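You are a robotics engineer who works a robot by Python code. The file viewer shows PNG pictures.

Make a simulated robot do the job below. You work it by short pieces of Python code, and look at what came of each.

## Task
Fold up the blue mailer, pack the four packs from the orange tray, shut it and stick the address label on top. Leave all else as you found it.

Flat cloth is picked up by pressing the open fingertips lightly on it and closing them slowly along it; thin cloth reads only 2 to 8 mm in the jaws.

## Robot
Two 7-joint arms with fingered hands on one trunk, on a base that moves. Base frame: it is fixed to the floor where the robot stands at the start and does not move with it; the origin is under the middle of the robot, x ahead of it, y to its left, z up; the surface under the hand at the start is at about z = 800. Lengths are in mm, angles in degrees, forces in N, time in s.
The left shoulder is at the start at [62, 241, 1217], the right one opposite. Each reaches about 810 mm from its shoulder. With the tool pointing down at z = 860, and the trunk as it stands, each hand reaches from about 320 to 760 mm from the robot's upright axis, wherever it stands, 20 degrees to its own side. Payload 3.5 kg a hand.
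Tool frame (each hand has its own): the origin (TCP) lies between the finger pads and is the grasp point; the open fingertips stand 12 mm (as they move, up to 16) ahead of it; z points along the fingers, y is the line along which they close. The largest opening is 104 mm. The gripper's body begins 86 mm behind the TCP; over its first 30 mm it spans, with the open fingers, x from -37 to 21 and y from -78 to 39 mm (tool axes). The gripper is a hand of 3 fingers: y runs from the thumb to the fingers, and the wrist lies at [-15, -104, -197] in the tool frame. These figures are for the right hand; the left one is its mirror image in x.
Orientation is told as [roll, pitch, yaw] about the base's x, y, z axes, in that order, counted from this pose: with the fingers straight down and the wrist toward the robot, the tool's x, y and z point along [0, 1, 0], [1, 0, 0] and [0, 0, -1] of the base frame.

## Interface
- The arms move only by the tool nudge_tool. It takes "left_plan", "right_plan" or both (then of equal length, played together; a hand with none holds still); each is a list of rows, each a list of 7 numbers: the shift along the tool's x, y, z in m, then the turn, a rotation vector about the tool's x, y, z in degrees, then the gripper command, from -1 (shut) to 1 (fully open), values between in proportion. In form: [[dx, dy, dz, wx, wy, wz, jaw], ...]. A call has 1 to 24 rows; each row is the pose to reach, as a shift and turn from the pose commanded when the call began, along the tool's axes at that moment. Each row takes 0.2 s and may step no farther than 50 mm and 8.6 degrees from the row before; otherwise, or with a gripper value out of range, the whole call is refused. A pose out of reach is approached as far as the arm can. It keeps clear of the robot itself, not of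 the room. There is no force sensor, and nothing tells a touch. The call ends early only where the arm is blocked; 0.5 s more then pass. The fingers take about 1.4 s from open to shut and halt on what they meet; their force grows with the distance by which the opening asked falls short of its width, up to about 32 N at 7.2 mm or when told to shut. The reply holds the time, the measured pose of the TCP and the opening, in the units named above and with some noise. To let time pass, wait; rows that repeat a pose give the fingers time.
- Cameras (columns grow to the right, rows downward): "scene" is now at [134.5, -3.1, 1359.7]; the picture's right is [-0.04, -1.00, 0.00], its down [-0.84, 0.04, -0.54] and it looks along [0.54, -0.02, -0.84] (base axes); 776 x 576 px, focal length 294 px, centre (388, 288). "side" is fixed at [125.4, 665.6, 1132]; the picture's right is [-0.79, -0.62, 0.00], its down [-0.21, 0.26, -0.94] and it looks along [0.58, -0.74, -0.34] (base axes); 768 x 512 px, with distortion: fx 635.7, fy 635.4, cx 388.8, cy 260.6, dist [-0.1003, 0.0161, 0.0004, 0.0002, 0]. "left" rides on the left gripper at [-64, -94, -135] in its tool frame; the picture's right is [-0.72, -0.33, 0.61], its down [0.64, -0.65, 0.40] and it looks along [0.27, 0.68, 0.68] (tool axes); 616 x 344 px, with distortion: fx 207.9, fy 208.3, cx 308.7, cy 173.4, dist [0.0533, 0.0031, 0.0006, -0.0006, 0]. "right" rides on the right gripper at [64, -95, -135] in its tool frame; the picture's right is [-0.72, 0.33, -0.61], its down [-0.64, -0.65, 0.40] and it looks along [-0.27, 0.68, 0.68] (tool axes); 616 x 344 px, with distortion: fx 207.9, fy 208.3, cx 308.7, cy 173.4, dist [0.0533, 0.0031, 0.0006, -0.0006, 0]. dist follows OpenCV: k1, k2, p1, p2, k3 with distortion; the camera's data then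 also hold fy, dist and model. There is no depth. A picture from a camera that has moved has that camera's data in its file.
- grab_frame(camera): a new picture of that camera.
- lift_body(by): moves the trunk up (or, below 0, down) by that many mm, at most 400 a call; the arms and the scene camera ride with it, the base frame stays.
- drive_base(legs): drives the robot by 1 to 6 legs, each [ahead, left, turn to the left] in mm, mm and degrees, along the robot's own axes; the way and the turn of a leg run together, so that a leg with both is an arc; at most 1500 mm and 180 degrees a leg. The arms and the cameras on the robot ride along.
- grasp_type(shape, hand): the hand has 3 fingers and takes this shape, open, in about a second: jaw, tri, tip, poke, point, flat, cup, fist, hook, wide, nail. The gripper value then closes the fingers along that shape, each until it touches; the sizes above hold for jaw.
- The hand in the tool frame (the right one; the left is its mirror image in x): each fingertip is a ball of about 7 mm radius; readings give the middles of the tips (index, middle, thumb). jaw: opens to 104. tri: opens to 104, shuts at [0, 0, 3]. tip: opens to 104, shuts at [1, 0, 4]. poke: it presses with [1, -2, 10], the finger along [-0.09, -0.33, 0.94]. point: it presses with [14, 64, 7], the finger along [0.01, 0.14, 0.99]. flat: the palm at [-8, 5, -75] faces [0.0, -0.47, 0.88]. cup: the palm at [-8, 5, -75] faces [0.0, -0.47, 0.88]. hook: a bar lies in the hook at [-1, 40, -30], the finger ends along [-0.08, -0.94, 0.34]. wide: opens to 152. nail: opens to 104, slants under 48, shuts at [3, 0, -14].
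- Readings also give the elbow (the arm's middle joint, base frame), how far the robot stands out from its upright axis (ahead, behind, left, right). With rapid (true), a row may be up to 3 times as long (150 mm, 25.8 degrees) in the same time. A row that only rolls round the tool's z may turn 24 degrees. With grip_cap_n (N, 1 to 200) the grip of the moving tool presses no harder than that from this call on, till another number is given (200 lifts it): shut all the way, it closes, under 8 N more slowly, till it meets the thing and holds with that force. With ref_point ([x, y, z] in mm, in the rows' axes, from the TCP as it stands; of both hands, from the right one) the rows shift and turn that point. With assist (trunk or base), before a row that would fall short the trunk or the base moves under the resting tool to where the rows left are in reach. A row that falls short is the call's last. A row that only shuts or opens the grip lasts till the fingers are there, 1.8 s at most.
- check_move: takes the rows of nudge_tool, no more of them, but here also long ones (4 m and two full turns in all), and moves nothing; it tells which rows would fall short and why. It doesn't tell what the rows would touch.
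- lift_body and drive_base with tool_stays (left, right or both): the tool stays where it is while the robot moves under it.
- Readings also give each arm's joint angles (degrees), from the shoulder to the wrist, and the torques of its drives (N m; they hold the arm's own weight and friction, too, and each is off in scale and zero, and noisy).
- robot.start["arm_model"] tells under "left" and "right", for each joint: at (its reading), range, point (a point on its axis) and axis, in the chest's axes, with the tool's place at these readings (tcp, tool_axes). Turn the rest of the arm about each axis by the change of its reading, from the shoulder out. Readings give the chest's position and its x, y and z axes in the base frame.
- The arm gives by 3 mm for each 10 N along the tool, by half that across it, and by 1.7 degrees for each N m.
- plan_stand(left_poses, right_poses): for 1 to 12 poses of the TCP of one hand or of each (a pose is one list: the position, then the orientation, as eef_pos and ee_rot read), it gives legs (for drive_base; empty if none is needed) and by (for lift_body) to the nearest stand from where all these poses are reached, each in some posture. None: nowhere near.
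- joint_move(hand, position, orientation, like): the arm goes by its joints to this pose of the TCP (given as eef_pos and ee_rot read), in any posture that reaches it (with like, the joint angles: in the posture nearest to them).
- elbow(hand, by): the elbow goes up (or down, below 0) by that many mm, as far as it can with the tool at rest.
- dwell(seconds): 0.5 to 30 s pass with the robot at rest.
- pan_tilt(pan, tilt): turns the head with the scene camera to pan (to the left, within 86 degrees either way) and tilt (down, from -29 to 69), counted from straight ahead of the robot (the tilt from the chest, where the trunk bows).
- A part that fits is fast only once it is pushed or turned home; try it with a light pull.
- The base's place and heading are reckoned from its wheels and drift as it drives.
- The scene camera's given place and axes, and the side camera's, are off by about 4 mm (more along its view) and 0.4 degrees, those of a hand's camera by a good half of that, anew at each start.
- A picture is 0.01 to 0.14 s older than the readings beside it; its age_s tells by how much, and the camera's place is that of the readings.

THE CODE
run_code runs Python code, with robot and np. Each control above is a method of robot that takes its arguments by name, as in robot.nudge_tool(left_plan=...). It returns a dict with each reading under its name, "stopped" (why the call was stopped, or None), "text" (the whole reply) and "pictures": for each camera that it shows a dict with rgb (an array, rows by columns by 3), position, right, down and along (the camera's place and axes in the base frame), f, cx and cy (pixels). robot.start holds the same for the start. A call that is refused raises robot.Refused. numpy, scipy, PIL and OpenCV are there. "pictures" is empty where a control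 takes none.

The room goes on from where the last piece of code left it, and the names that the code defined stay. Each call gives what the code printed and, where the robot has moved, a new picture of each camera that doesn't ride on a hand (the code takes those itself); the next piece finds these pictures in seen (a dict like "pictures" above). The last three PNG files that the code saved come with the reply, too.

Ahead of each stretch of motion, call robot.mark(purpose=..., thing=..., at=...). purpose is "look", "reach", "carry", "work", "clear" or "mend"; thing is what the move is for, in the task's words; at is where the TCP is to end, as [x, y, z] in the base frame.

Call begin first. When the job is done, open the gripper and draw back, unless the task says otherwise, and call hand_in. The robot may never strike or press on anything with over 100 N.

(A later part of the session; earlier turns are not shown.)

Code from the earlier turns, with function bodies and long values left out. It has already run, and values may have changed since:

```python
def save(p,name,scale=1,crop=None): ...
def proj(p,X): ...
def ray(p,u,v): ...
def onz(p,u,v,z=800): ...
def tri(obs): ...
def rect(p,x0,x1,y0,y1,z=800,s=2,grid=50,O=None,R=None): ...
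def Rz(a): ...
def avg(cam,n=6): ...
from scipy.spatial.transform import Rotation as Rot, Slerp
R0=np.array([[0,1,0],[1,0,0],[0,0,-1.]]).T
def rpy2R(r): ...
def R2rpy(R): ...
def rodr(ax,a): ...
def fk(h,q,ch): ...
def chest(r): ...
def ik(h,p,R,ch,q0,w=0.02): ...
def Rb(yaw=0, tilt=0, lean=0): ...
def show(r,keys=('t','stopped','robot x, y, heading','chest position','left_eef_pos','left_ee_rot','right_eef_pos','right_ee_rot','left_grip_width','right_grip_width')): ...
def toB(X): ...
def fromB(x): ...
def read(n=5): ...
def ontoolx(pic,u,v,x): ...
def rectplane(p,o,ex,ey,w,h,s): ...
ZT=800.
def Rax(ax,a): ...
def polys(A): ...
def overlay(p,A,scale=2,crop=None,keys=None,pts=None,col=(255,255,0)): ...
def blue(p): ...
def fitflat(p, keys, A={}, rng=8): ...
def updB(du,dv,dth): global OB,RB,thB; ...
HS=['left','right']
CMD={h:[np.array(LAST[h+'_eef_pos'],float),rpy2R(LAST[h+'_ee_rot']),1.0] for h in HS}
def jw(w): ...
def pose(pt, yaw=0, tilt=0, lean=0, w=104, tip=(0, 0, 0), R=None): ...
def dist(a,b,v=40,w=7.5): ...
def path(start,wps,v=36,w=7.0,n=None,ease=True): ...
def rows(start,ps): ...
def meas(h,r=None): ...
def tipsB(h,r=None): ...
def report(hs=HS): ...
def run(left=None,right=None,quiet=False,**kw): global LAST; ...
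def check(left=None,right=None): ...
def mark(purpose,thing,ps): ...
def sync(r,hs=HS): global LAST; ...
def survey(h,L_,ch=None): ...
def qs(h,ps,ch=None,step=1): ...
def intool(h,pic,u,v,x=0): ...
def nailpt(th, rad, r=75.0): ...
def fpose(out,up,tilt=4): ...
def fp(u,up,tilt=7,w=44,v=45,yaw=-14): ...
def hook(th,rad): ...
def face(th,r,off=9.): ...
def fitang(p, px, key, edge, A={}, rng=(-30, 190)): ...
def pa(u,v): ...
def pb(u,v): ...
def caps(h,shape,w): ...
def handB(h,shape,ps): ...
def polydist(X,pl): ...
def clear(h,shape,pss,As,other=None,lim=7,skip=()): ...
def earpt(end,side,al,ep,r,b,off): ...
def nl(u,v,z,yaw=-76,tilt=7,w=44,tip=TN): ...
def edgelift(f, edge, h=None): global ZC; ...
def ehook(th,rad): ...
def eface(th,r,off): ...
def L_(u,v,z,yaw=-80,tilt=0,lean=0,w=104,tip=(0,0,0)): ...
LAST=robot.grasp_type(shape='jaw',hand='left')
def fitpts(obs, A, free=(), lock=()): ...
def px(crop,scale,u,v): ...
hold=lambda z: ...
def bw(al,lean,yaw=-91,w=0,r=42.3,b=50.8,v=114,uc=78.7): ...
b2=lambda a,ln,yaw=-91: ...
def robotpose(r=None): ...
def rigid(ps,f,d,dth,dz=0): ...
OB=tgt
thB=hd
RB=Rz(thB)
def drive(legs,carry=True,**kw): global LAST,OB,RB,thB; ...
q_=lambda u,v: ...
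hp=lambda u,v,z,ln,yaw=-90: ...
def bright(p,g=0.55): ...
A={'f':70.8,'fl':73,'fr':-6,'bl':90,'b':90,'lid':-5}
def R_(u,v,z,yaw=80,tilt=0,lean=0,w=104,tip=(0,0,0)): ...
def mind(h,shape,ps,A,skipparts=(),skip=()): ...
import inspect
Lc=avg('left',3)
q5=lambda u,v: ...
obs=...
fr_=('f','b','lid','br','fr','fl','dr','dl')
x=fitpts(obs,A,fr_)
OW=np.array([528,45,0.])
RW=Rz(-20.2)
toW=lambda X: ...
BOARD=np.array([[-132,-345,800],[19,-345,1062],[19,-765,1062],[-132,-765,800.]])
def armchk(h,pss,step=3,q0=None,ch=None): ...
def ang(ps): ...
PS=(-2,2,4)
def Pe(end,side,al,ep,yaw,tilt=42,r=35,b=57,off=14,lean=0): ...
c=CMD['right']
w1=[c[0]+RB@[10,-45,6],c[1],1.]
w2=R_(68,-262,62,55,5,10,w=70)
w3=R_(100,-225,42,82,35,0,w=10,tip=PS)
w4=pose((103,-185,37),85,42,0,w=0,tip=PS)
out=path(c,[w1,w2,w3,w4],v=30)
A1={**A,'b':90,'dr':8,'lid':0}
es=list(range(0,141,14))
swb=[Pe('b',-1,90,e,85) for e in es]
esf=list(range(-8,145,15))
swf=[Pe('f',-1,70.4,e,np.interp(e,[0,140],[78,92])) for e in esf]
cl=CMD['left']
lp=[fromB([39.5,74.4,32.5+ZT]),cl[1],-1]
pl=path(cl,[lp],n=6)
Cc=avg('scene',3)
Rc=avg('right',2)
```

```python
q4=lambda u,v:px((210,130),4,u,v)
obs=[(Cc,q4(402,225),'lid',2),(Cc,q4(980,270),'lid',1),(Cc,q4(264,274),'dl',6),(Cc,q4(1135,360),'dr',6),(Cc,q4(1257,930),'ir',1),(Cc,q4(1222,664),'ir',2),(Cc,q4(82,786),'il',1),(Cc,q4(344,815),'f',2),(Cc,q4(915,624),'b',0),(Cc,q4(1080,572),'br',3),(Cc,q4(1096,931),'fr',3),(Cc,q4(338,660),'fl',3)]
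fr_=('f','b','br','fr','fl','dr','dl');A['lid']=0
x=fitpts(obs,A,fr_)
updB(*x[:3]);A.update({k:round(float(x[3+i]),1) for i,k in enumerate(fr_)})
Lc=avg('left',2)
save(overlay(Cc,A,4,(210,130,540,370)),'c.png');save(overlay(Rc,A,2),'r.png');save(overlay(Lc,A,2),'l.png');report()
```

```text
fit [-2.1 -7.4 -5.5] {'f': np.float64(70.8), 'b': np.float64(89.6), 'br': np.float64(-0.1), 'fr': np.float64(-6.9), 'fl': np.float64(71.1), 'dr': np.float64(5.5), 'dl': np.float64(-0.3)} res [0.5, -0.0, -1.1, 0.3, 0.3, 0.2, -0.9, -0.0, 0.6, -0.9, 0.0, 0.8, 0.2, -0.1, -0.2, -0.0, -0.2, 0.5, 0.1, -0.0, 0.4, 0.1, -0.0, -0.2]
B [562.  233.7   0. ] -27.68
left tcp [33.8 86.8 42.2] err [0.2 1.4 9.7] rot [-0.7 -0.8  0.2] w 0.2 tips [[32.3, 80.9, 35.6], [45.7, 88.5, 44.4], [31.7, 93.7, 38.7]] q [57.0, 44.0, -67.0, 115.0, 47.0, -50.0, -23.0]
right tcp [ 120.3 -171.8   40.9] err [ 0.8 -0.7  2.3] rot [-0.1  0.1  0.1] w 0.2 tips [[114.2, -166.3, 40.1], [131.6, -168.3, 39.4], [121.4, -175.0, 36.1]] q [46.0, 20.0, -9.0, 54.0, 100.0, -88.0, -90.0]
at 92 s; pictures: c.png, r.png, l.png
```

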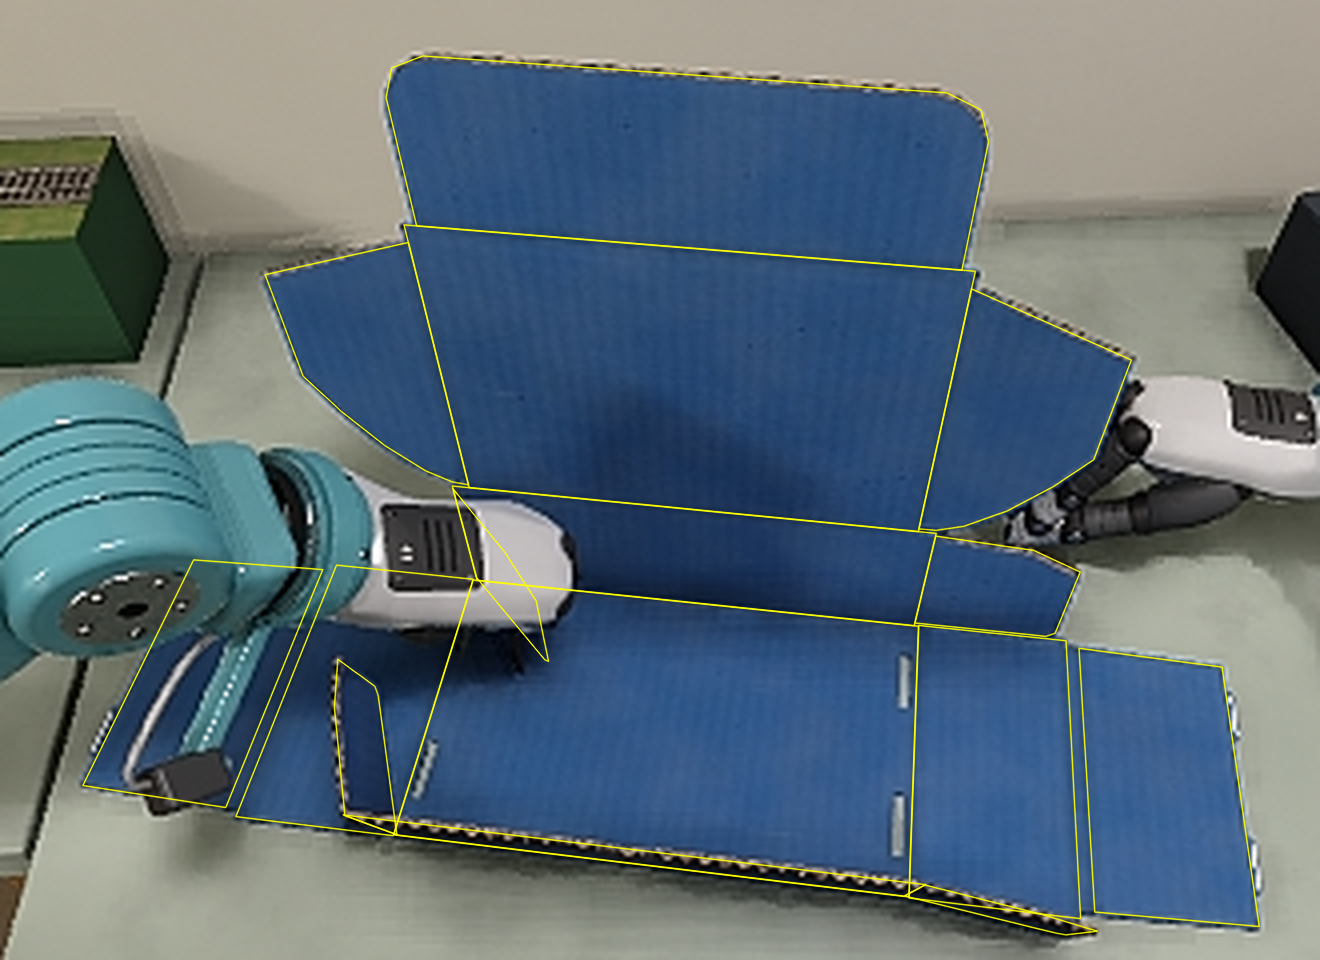

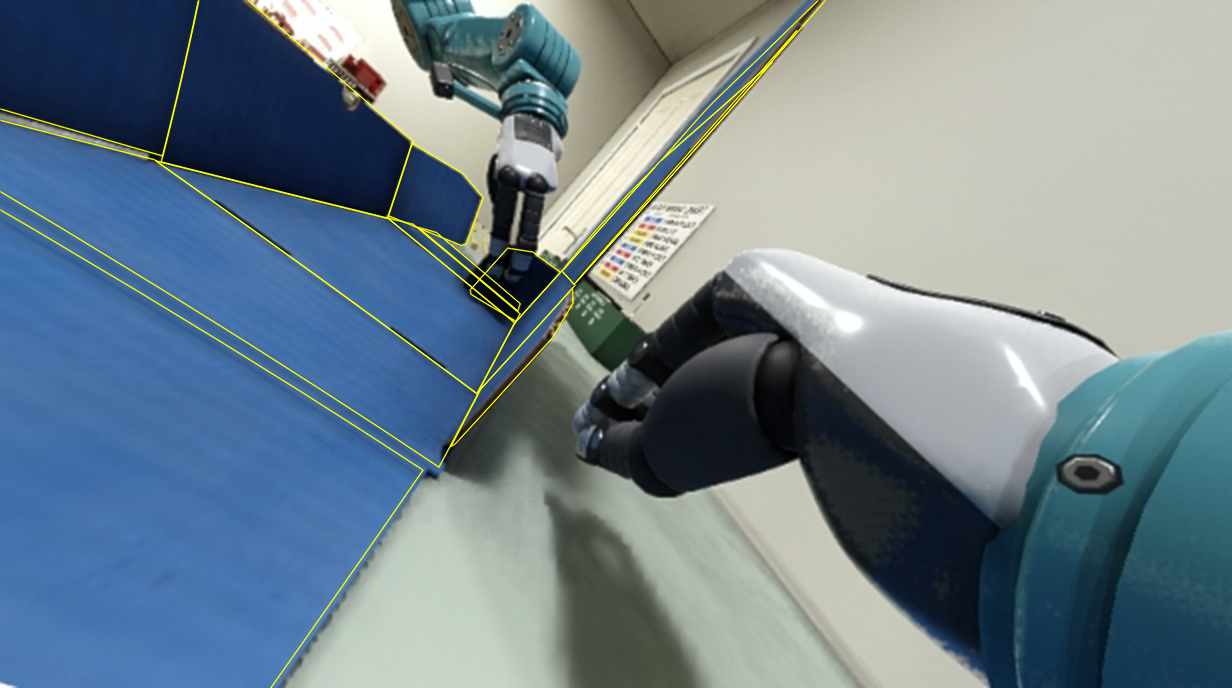

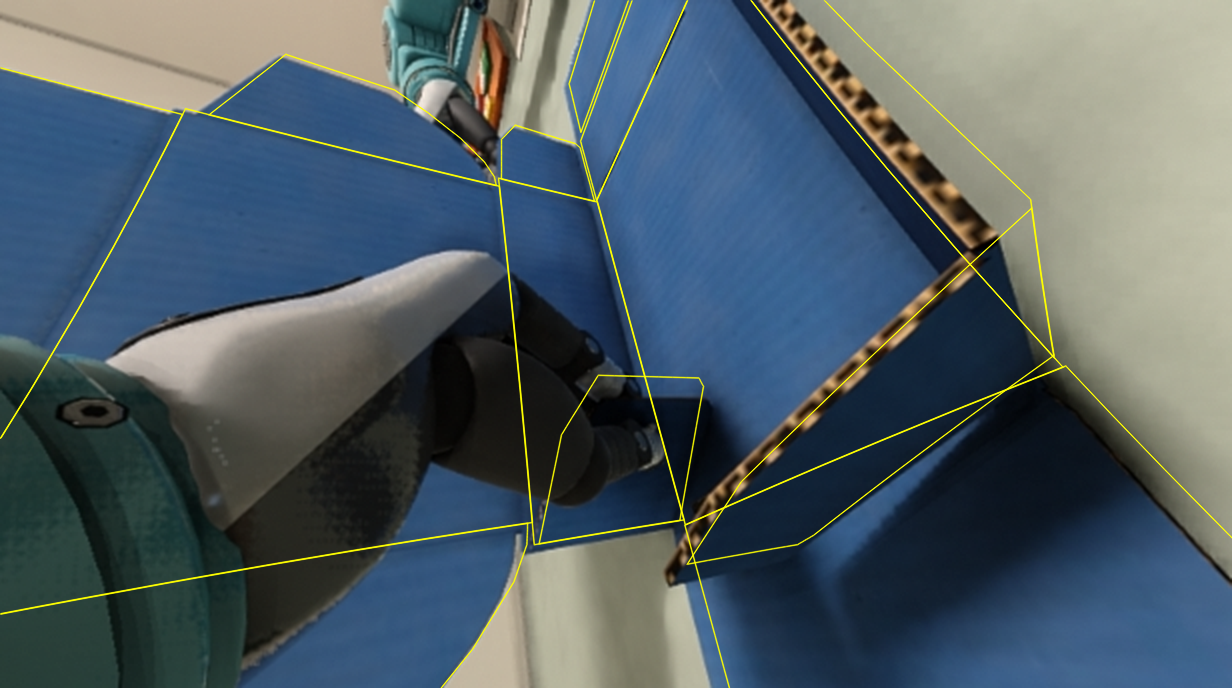

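```python
A['bl']=122
es=list(range(-8,133,14))
swb=[Pe('b',-1,89.6,e,88) for e in es]
pb=path(CMD['right'],swb,v=22)
print(len(pb));clear('right','jaw',pb,{**A,'br':90},other=('left','jaw',CMD['left']),skip=('br',))
armchk('right',pb,4)
mark('work','blue mailer: back-right ear',pb)
r=run(right=pb)
Cc=avg('scene',3);Rc=avg('right',2)
save(overlay(Cc,{**A,'br':140},4,(210,130,540,370)),'c.png');save(overlay(Rc,{**A,'br':140},2),'r.png')
```

```text
9
0 [ 41.  21.  -8.  60. 101. -86. -88.] 0.0 0.0 elbowW [-240. -177.  935.] wristW [  38. -207.  915.] board 91
4 [ 22.  23.  -4.  88. 101. -80. -78.] 0.0 0.0 elbowW [-322. -189.  896.] wristW [ -43. -186.  915.] board 103
8 [ 23.  17. -10.  92.  94. -73. -74.] 0.0 0.0 elbowW [-318. -157.  885.] wristW [ -43. -117.  915.] board 165
["right joints allow a turn about the tool's z of: [90.0, -130.0]"]
t 93.8
left tcp [35.7 86.7 40. ] err [2.1 1.4 7.5] rot [-0.7 -0.8  0.2] w 0.2 tips [[32.4, 83.6, 35.0], [47.1, 85.1, 41.5], [36.5, 96.8, 38.5]] q [57.0, 44.0, -67.0, 115.0, 47.0, -50.0, -23.0]
right tcp [ 22.3 -94.6  39.7] err [-0.1 -0.3  1.2] rot [0.3 0.2 0.5] w 0.2 tips [[15.3, -91.2, 37.1], [32.1, -92.2, 38.5], [23.0, -94.3, 38.5]] q [23.0, 17.0, -10.0, 91.0, 94.0, -74.0, -74.0]
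at 94 s; pictures: scene, side, c.png, r.png
```

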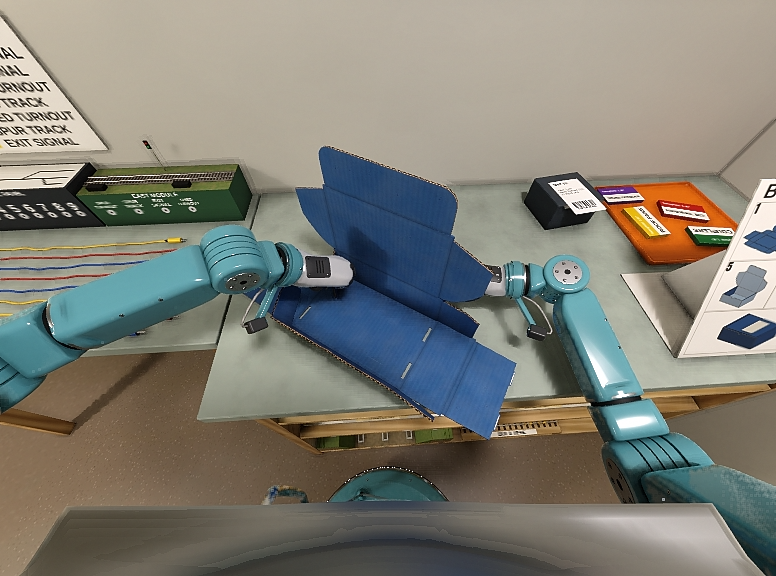

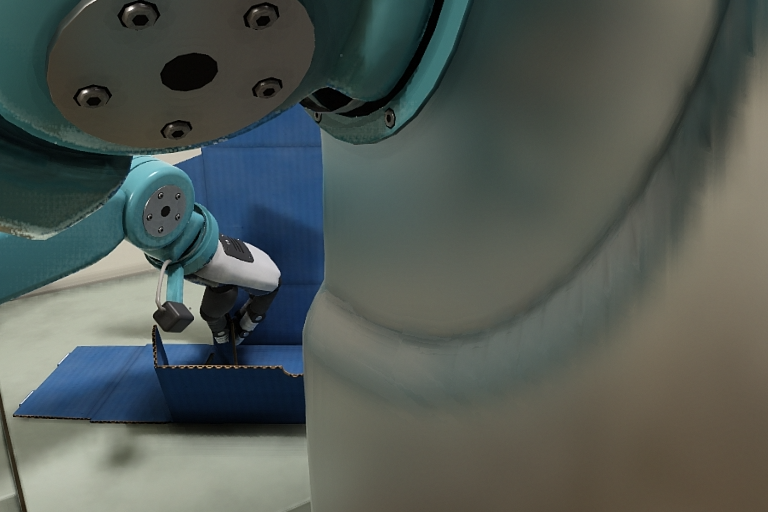

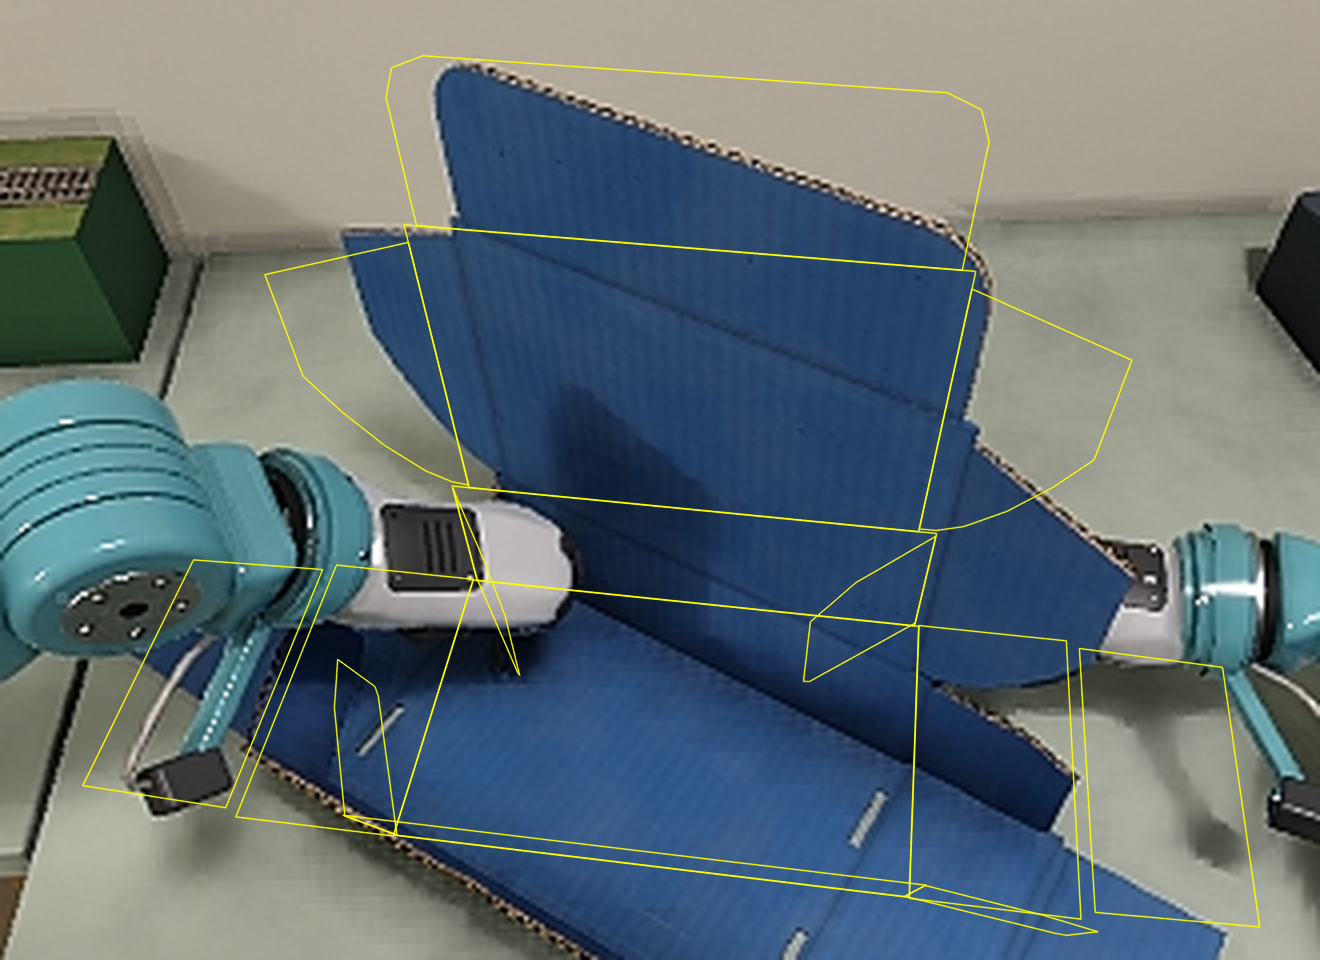

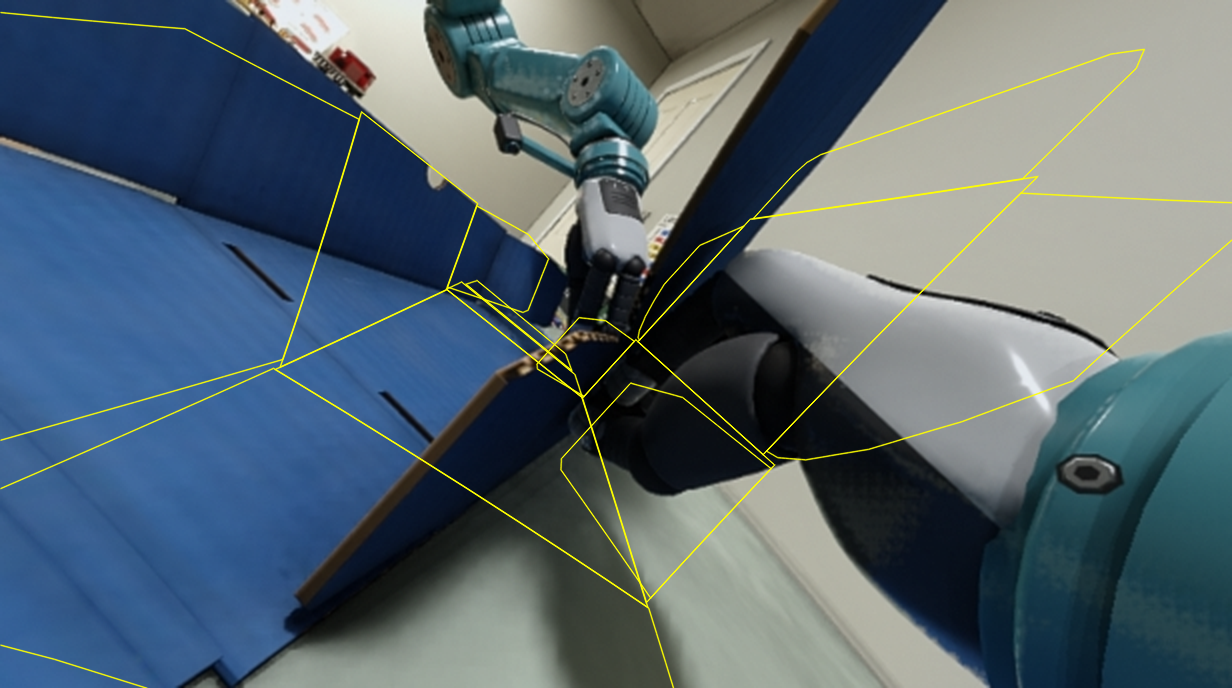

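```python
save(Cc,'c.png',4,(210,130,540,450));save(bright(Rc) if 0 else Rc,'r.png',5,(80,120,340,344))
```

```text
at 94 s; pictures: c.png, r.png
```

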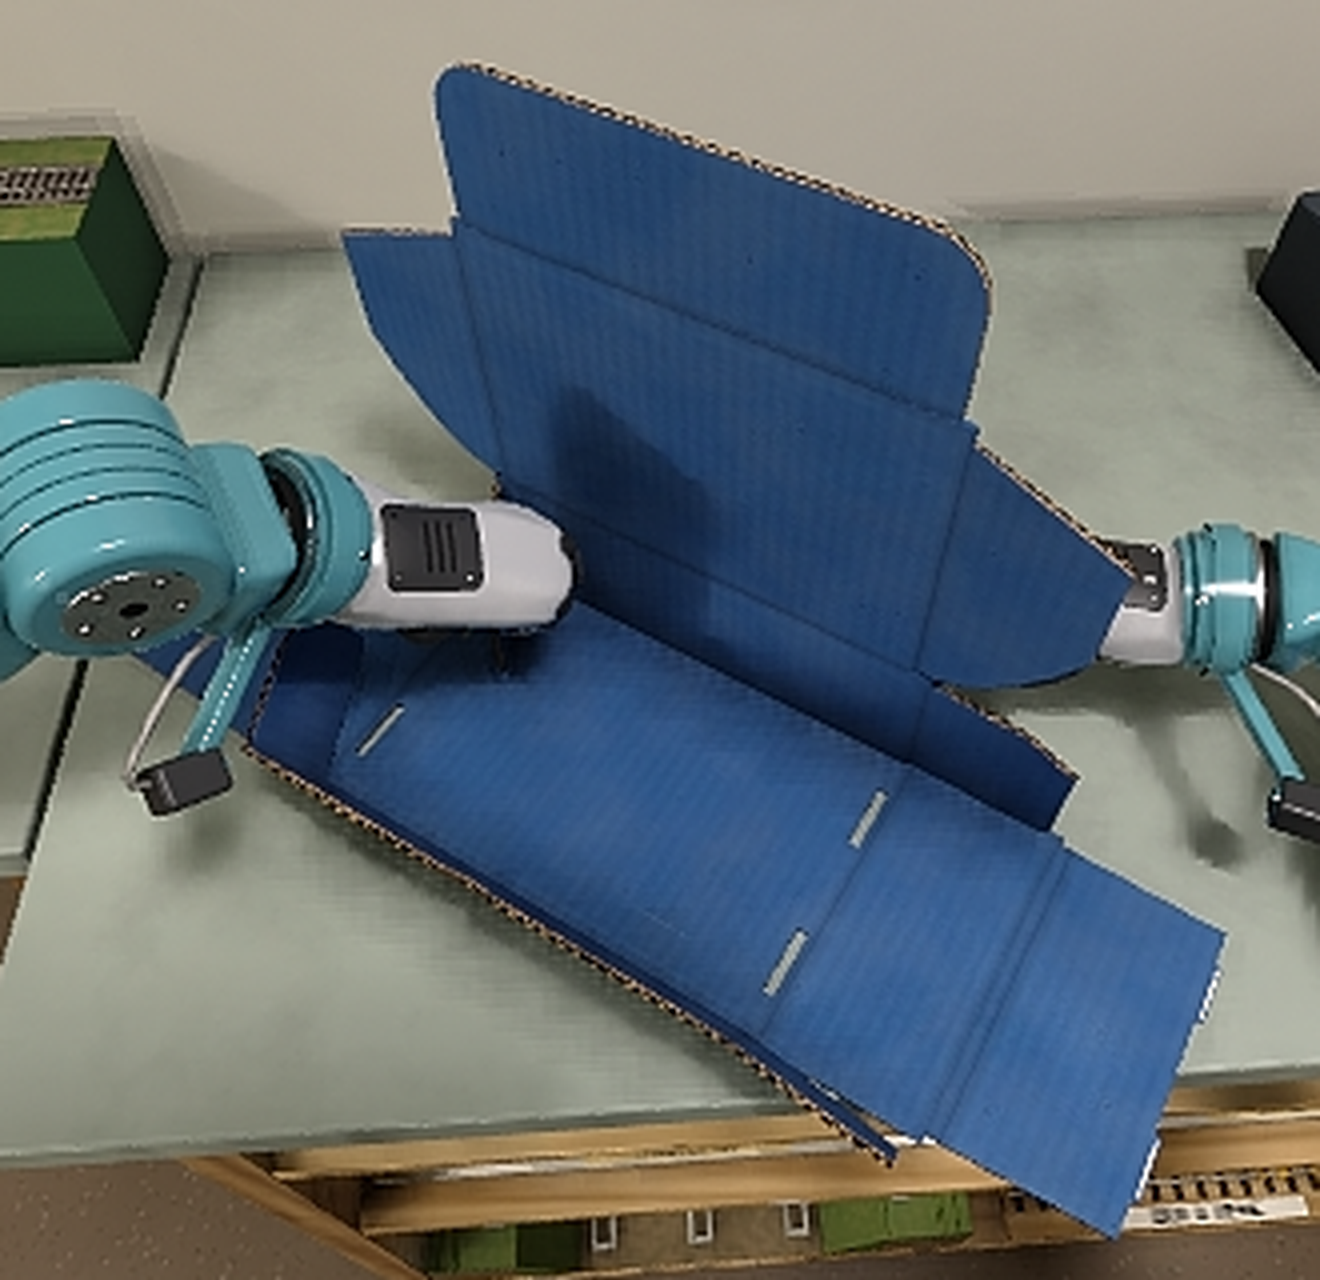

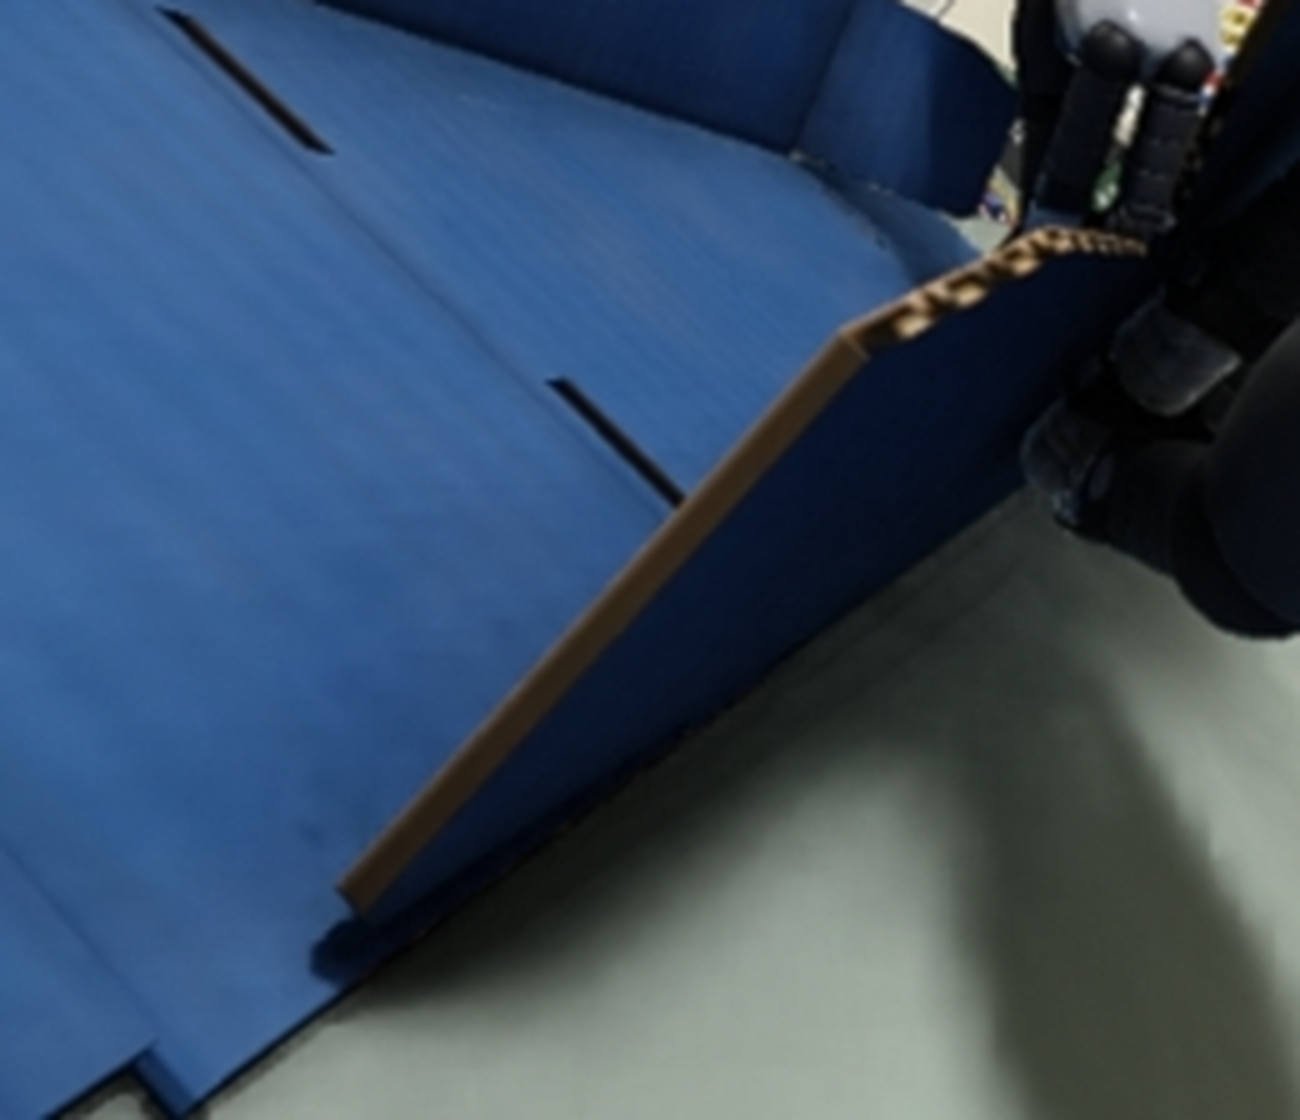

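```python
obs=[(Cc,q4(455,215),'lid',2),(Cc,q4(977,426),'lid',1),(Cc,q4(343,232),'dl',6),(Cc,q4(1135,577),'dr',6),(Cc,q4(1115,1238),'ir',1),(Cc,q4(1226,934),'ir',2),(Cc,q4(247,745),'f',2),(Cc,q4(912,760),'b',0),(Cc,q4(1078,777),'br',3),(Cc,q4(892,1163),'fr',3)]
fr_=('f','b','br','fr','dr','dl')
x=fitpts(obs,A,fr_)
updB(*x[:3]);A.update({k:round(float(x[3+i]),1) for i,k in enumerate(fr_)})
Lc=avg('left',2);A['bl']=100
save(overlay(Cc,A,4,(210,130,540,450)),'c.png');save(overlay(Rc,A,2),'r.png');save(overlay(Lc,A,2),'l.png');report()
print(ang(CMD['right']),ang(CMD['left']),toW(OB))
for h in HS: print(h);clear(h,'jaw',[[*meas(h),CMD[h][2]]],A)
```

```text
fit [-28.3  20.3 -23.8] {'f': np.float64(70.0), 'b': np.float64(90.2), 'br': np.float64(1.0), 'fr': np.float64(-6.9), 'dr': np.float64(5.8), 'dl': np.float64(2.6)} res [0.6, 0.7, 0.2, 0.3, 0.3, 0.3, -0.5, -0.3, 0.2, -0.9, -0.1, 0.2, -0.3, -0.2, -0.5, 0.7, 0.2, 0.1, -0.1, -0.0]
B [546.4 264.8   0. ] -51.48
left tcp [31.8 86.6 40. ] err [1.3 2.1 7.5] rot [-0.3 -1.   0.2] w 0.2 tips [[30.0, 82.4, 35.0], [42.9, 89.7, 41.5], [28.5, 96.1, 38.5]] q [57.0, 44.0, -67.0, 115.0, 47.0, -50.0, -23.0]
right tcp [ 92.7 -84.7  39.7] err [ 0.1 -0.3  1.2] rot [0.2 0.3 0.5] w 0.2 tips [[84.9, -84.5, 37.1], [100.7, -78.6, 38.5], [93.2, -84.2, 38.5]] q [23.0, 17.0, -10.0, 91.0, 94.0, -74.0, -74.0]
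[111.8  42.    0. ] [-50.  -0.  28.] [-58.67050767 212.64199738   0.        ]
left
0 bl:thumb -5
right
0 b:index -3, lid:index -2, dr:index 4
at 94 s; pictures: c.png, r.png, l.png
```

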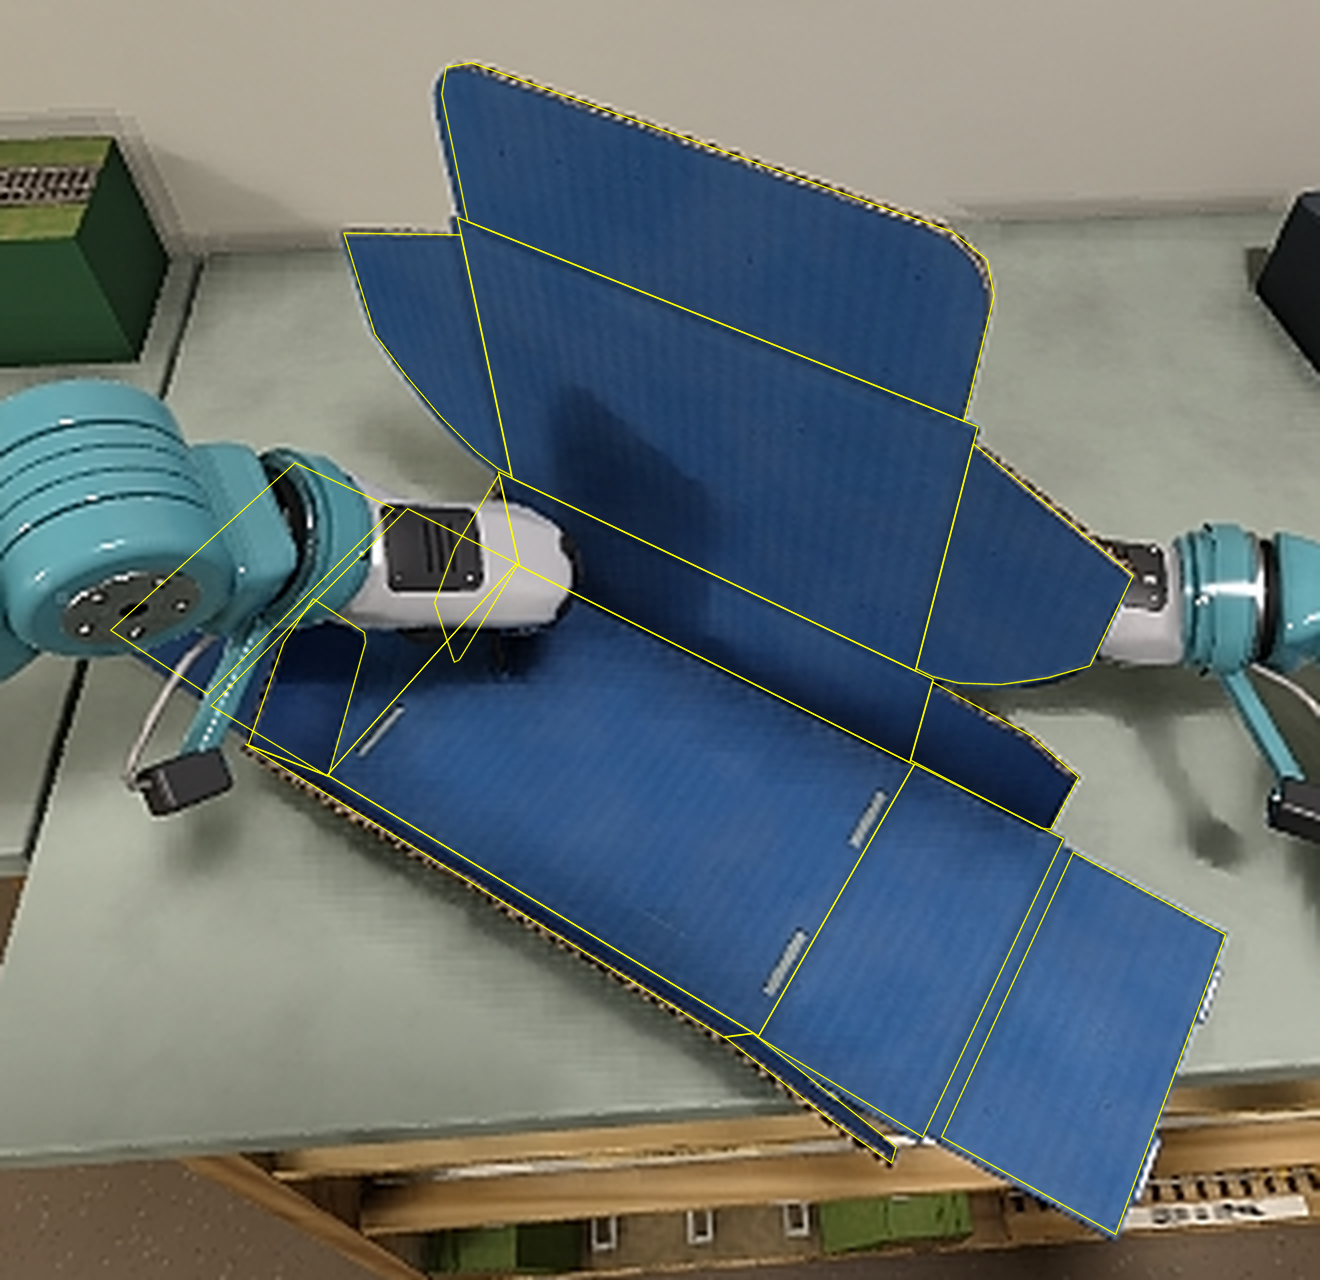

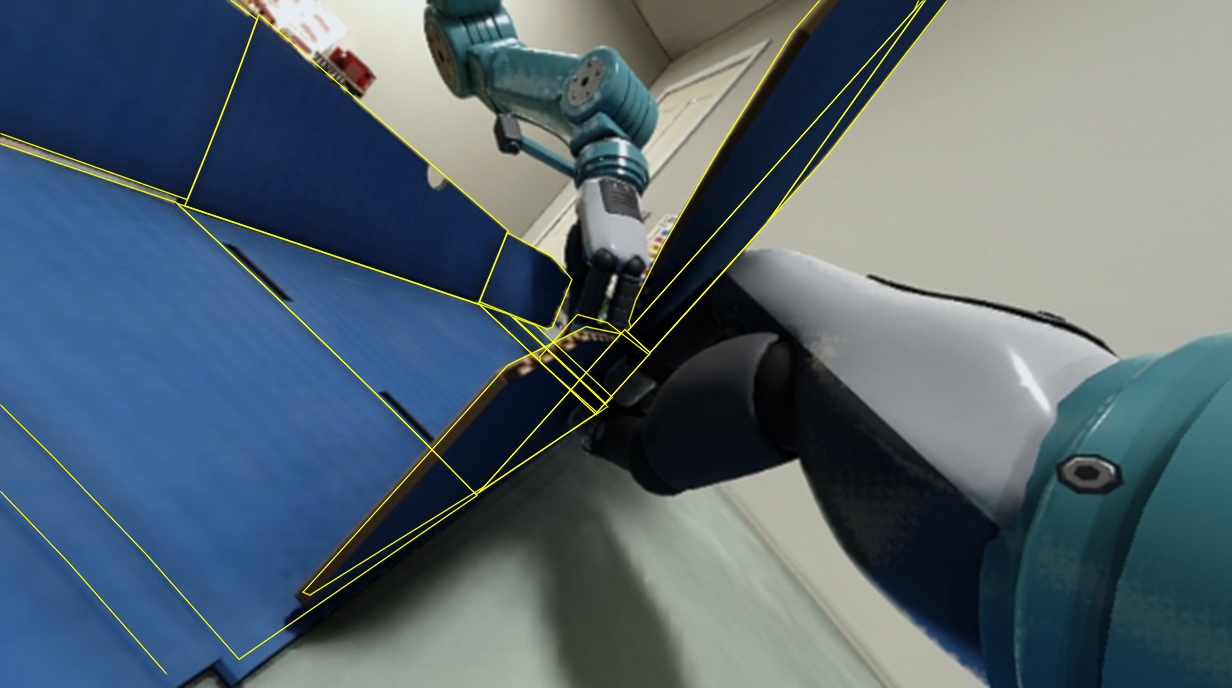

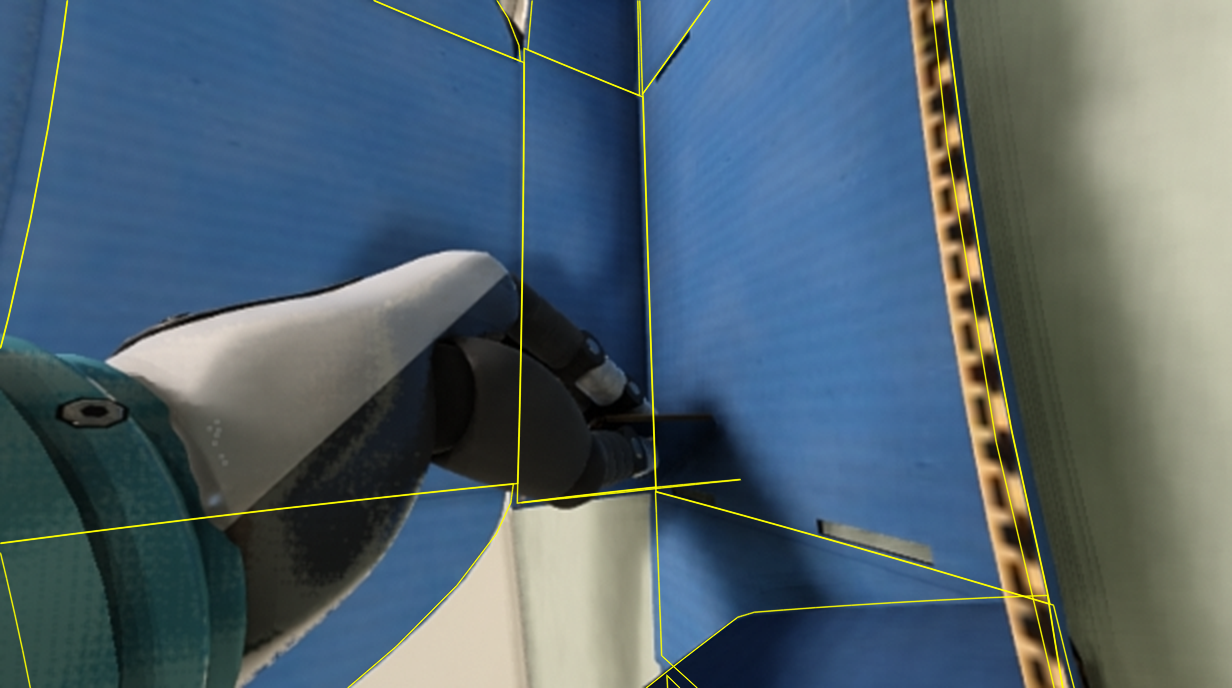

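```python
def earF(O,th,end,side,al,e):
    sg=-1 if end=='f' else 1
    R=Rax([0,-sg,0],al);o=np.array([sg*76,0,ZT+1.5])+R@[0,side*118,0]
    return O+Rz(th)@o, Rz(th)@R@Rax([side,0,0],e)
fromW=lambda u,v:OW+RW@np.array([u,v,0.])
pm,Rm=meas('left');pm=pm-[0,0,1.5]
e0=fitang(Lc,(355,208),'bl',('bl',2,3),A,(90,150));print(e0)
o0,E0=earF(OB,thB,'b',1,90.2,124)
rel=(E0.T@(pm-o0),E0.T@CMD['left'][1]);print(rel[0])
O1=fromW(-25,150);th1=-20.5
def Lf(f,al,e,dz=0):
    # turn about the pinch, then blend into the target place
    th=thB+(th1-thB)*f
    o,E=earF(np.zeros(3),th,'b',1,al,e);p=o+E@rel[0]
    oa,Ea=earF(OB,thB,'b',1,90.2,124);ob,Eb=earF(O1,th1,'b',1,56,84)
    xy=(oa+Ea@rel[0])*(1-f)+(ob+Eb@rel[0])*f
    return [np.array([xy[0],xy[1],p[2]+dz]),E@rel[1],-1]
wl=[Lf(0,90.2,124),Lf(.33,84,110),Lf(.66,72,96),Lf(1,56,84)]
for w in wl: print(toW(w[0]).round(1),ang(w))
pl=path(CMD['left'],wl,v=10,w=4.5);print(len(pl));armchk('left',pl,3)
c=CMD['right']
wr=[[c[0]+RB@[14,-55,3],c[1],-1],pose((125,-215,55),108,38,0,w=0,tip=PS)]
pw=fromW(-25,-95)+[0,0,ZT+120];wr.append([pw,Rz(th1)@Rb(80,12,0),1.])
pr=path(c,wr,v=34);print(len(pr));clear('right','jaw',pr,A);armchk('right',pr,3)
```

```text
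(np.float64(120.5), np.float64(0.13))
[37.15418208 54.1245975   1.37013177]
[ 13.4 270.2 838.5] [-50.  -0.  28.]
[ 18.1 270.8 843.7] [-53.9  -2.8  22.4]
[ 22.8 271.4 853.4] [-58.2  -3.8  10.2]
[ 27.7 272.  862.5] [-59.1  -0.1  -6.2]
10
0 [ 57.  44. -67. 114.  48. -51. -23.] 0.0 0.0 elbowW [-229.  599. 1013.] wristW [ -81.  361. 1019.] board 653
3 [ 65.  40. -67. 104.  70. -58. -37.] 0.0 0.0 elbowW [-201.  583. 1032.] wristW [ -29.  362. 1046.] board 651
6 [ 69.  35. -65.  91.  86. -68. -45.] 0.0 0.0 elbowW [-179.  559. 1040.] wristW [  24.  367. 1059.] board 656
9 [ 71.  30. -63.  78.  96. -76. -50.] 0.0 0.0 elbowW [-164.  537. 1043.] wristW [  65.  376. 1057.] board 666
9
0 b:index 2, lid:index 2, dr:index 4
0 [ 22.  19.  -8.  92.  95. -75. -75.] 0.0 0.0 elbowW [-324. -165.  887.] wristW [ -48. -133.  915.] board 152
3 [ 12.  29.   3. 100. 103. -80. -74.] 0.0 0.0 elbowW [-371. -221.  900.] wristW [ -94. -226.  938.] board 68
6 [ 23.  40.   0. 102.  97. -86. -61.] 0.0 0.0 elbowW [-332. -268.  944.] wristW [ -67. -250. 1032.] board 55
8 [ 36.  43.  -7. 100.  92. -93. -54.] 0.0 0.0 elbowW [-287. -276.  975.] wristW [ -36. -239. 1091.] board 67
at 94 s; pictures: none, as the robot has not moved
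```

```python
mark('mend','blue mailer',pl)
r=run(left=[CMD['left']]*5+pl,right=pr)
Cc=avg('scene',3)
OB,thB=O1.copy(),th1;RB=Rz(thB);A.update(b=56,bl=84)
save(overlay(Cc,A,4,(210,130,540,400)),'c.png')
```

```text
["left joints allow a turn about the tool's z of: [60.0, -230.0]", "right joints allow a turn about the tool's z of: [190.0, -140.0]"]
t 97.2
left tcp [43.4 95.9 68. ] err [0.4 0.3 5.5] rot [-0.5 -0.9  0.3] w 0.2 tips [[38.4, 91.5, 65.7], [57.0, 98.2, 62.0], [40.9, 105.0, 64.0]] q [72.0, 31.0, -64.0, 78.0, 97.0, -75.0, -50.0]
right tcp [ 192.1 -243.3  122.2] err [3.6 2.1 2.2] rot [-0.1  0.3  0.5] w 94.6 tips [[166.0, -192.6, 133.0], [181.2, -185.2, 130.1], [212.1, -296.8, 109.0]] q [38.0, 44.0, -8.0, 98.0, 94.0, -93.0, -54.0]
at 98 s; pictures: scene, side, c.png
```

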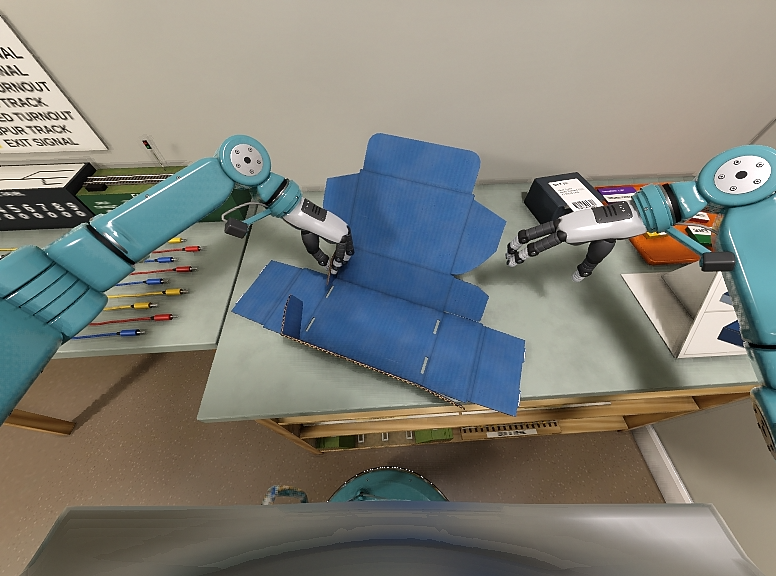

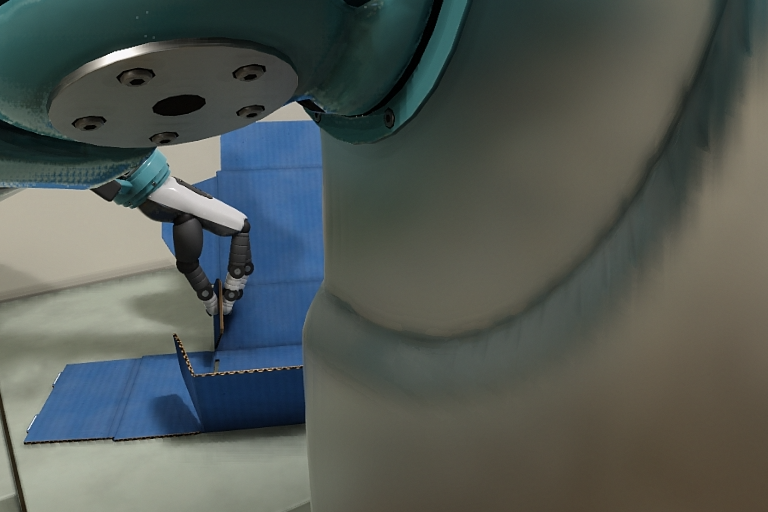

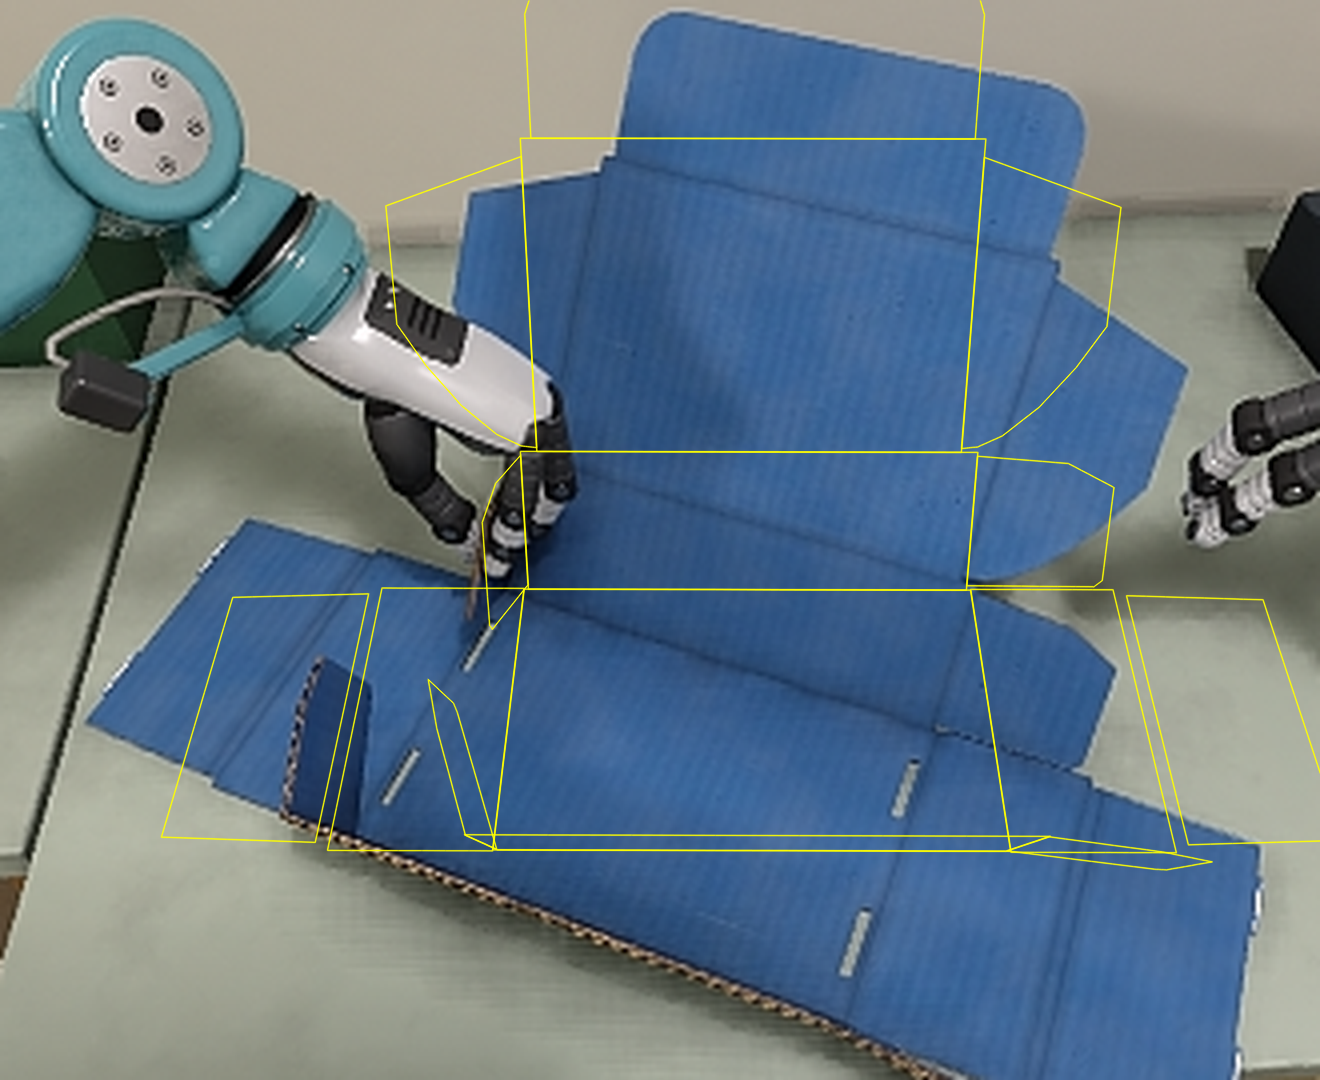

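```python
obs=[(Cc,q4(604,157),'lid',2),(Cc,q4(1060,262),'lid',1),(Cc,q4(469,194),'dl',6),(Cc,q4(1187,370),'dr',6),(Cc,q4(248,519),'il',2),(Cc,q4(87,721),'il',1),(Cc,q4(1260,847),'ir',2),(Cc,q4(283,815),'f',2),(Cc,q4(938,728),'b',0),(Cc,q4(1117,668),'br',3),(Cc,q4(320,658),'fl',3),(Cc,q4(213,786),'ol',1)]
fr_=('f','b','lid','br','fl','dr','dl')
x=fitpts(obs,A,fr_)
updB(*x[:3]);A.update({k:round(float(x[3+i]),1) for i,k in enumerate(fr_)})
Lc=avg('left',2);Rc=avg('right',2)
save(overlay(Cc,A,4,(210,110,540,430)),'c.png');save(overlay(Rc,A,2),'r.png');save(overlay(Lc,A,2),'l.png');report()
print(ang(CMD['right']),ang(CMD['left']),toW(OB));print(LAST['chest position'],LAST['robot x, y, heading'])
```

```text
fit [-40.   46.1 -20.8] {'f': np.float64(69.6), 'b': np.float64(51.4), 'lid': np.float64(-0.2), 'br': np.float64(-0.3), 'fl': np.float64(70.3), 'dr': np.float64(5.4), 'dl': np.float64(1.5)} res [-0.3, 0.7, -0.5, 0.7, -0.1, 0.2, -0.1, -0.1, 0.5, 0.5, 0.7, 0.1, 0.0, -0.3, 0.1, 0.2, -1.1, 0.5, 0.0, -0.0, -0.0, -0.4, 0.8, -0.8]
B [535.  251.6   0. ] -41.35
left tcp [ 59.4 104.2  68. ] err [0.5 0.2 5.5] rot [-0.7 -0.8  0.3] w 0.2 tips [[53.7, 100.8, 65.7], [73.2, 104.1, 62.0], [58.6, 113.6, 64.0]] q [72.0, 31.0, -64.0, 78.0, 97.0, -75.0, -50.0]
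right tcp [ 146.1 -255.9  122.2] err [3.9 1.4 2.2] rot [-0.1  0.3  0.5] w 94.6 tips [[129.3, -201.3, 133.0], [145.6, -196.7, 130.1], [156.4, -312.1, 109.0]] q [38.0, 44.0, -8.0, 98.0, 94.0, -93.0, -54.0]
[100.8  12.   -0. ] [-69.2  -0.1  -6.2] [-64.79251803 196.32428655   0.        ]
[181.2, 351.4, 1164.7] [128.2, 371.2, -20.5]
at 100 s; pictures: c.png, r.png, l.png
```

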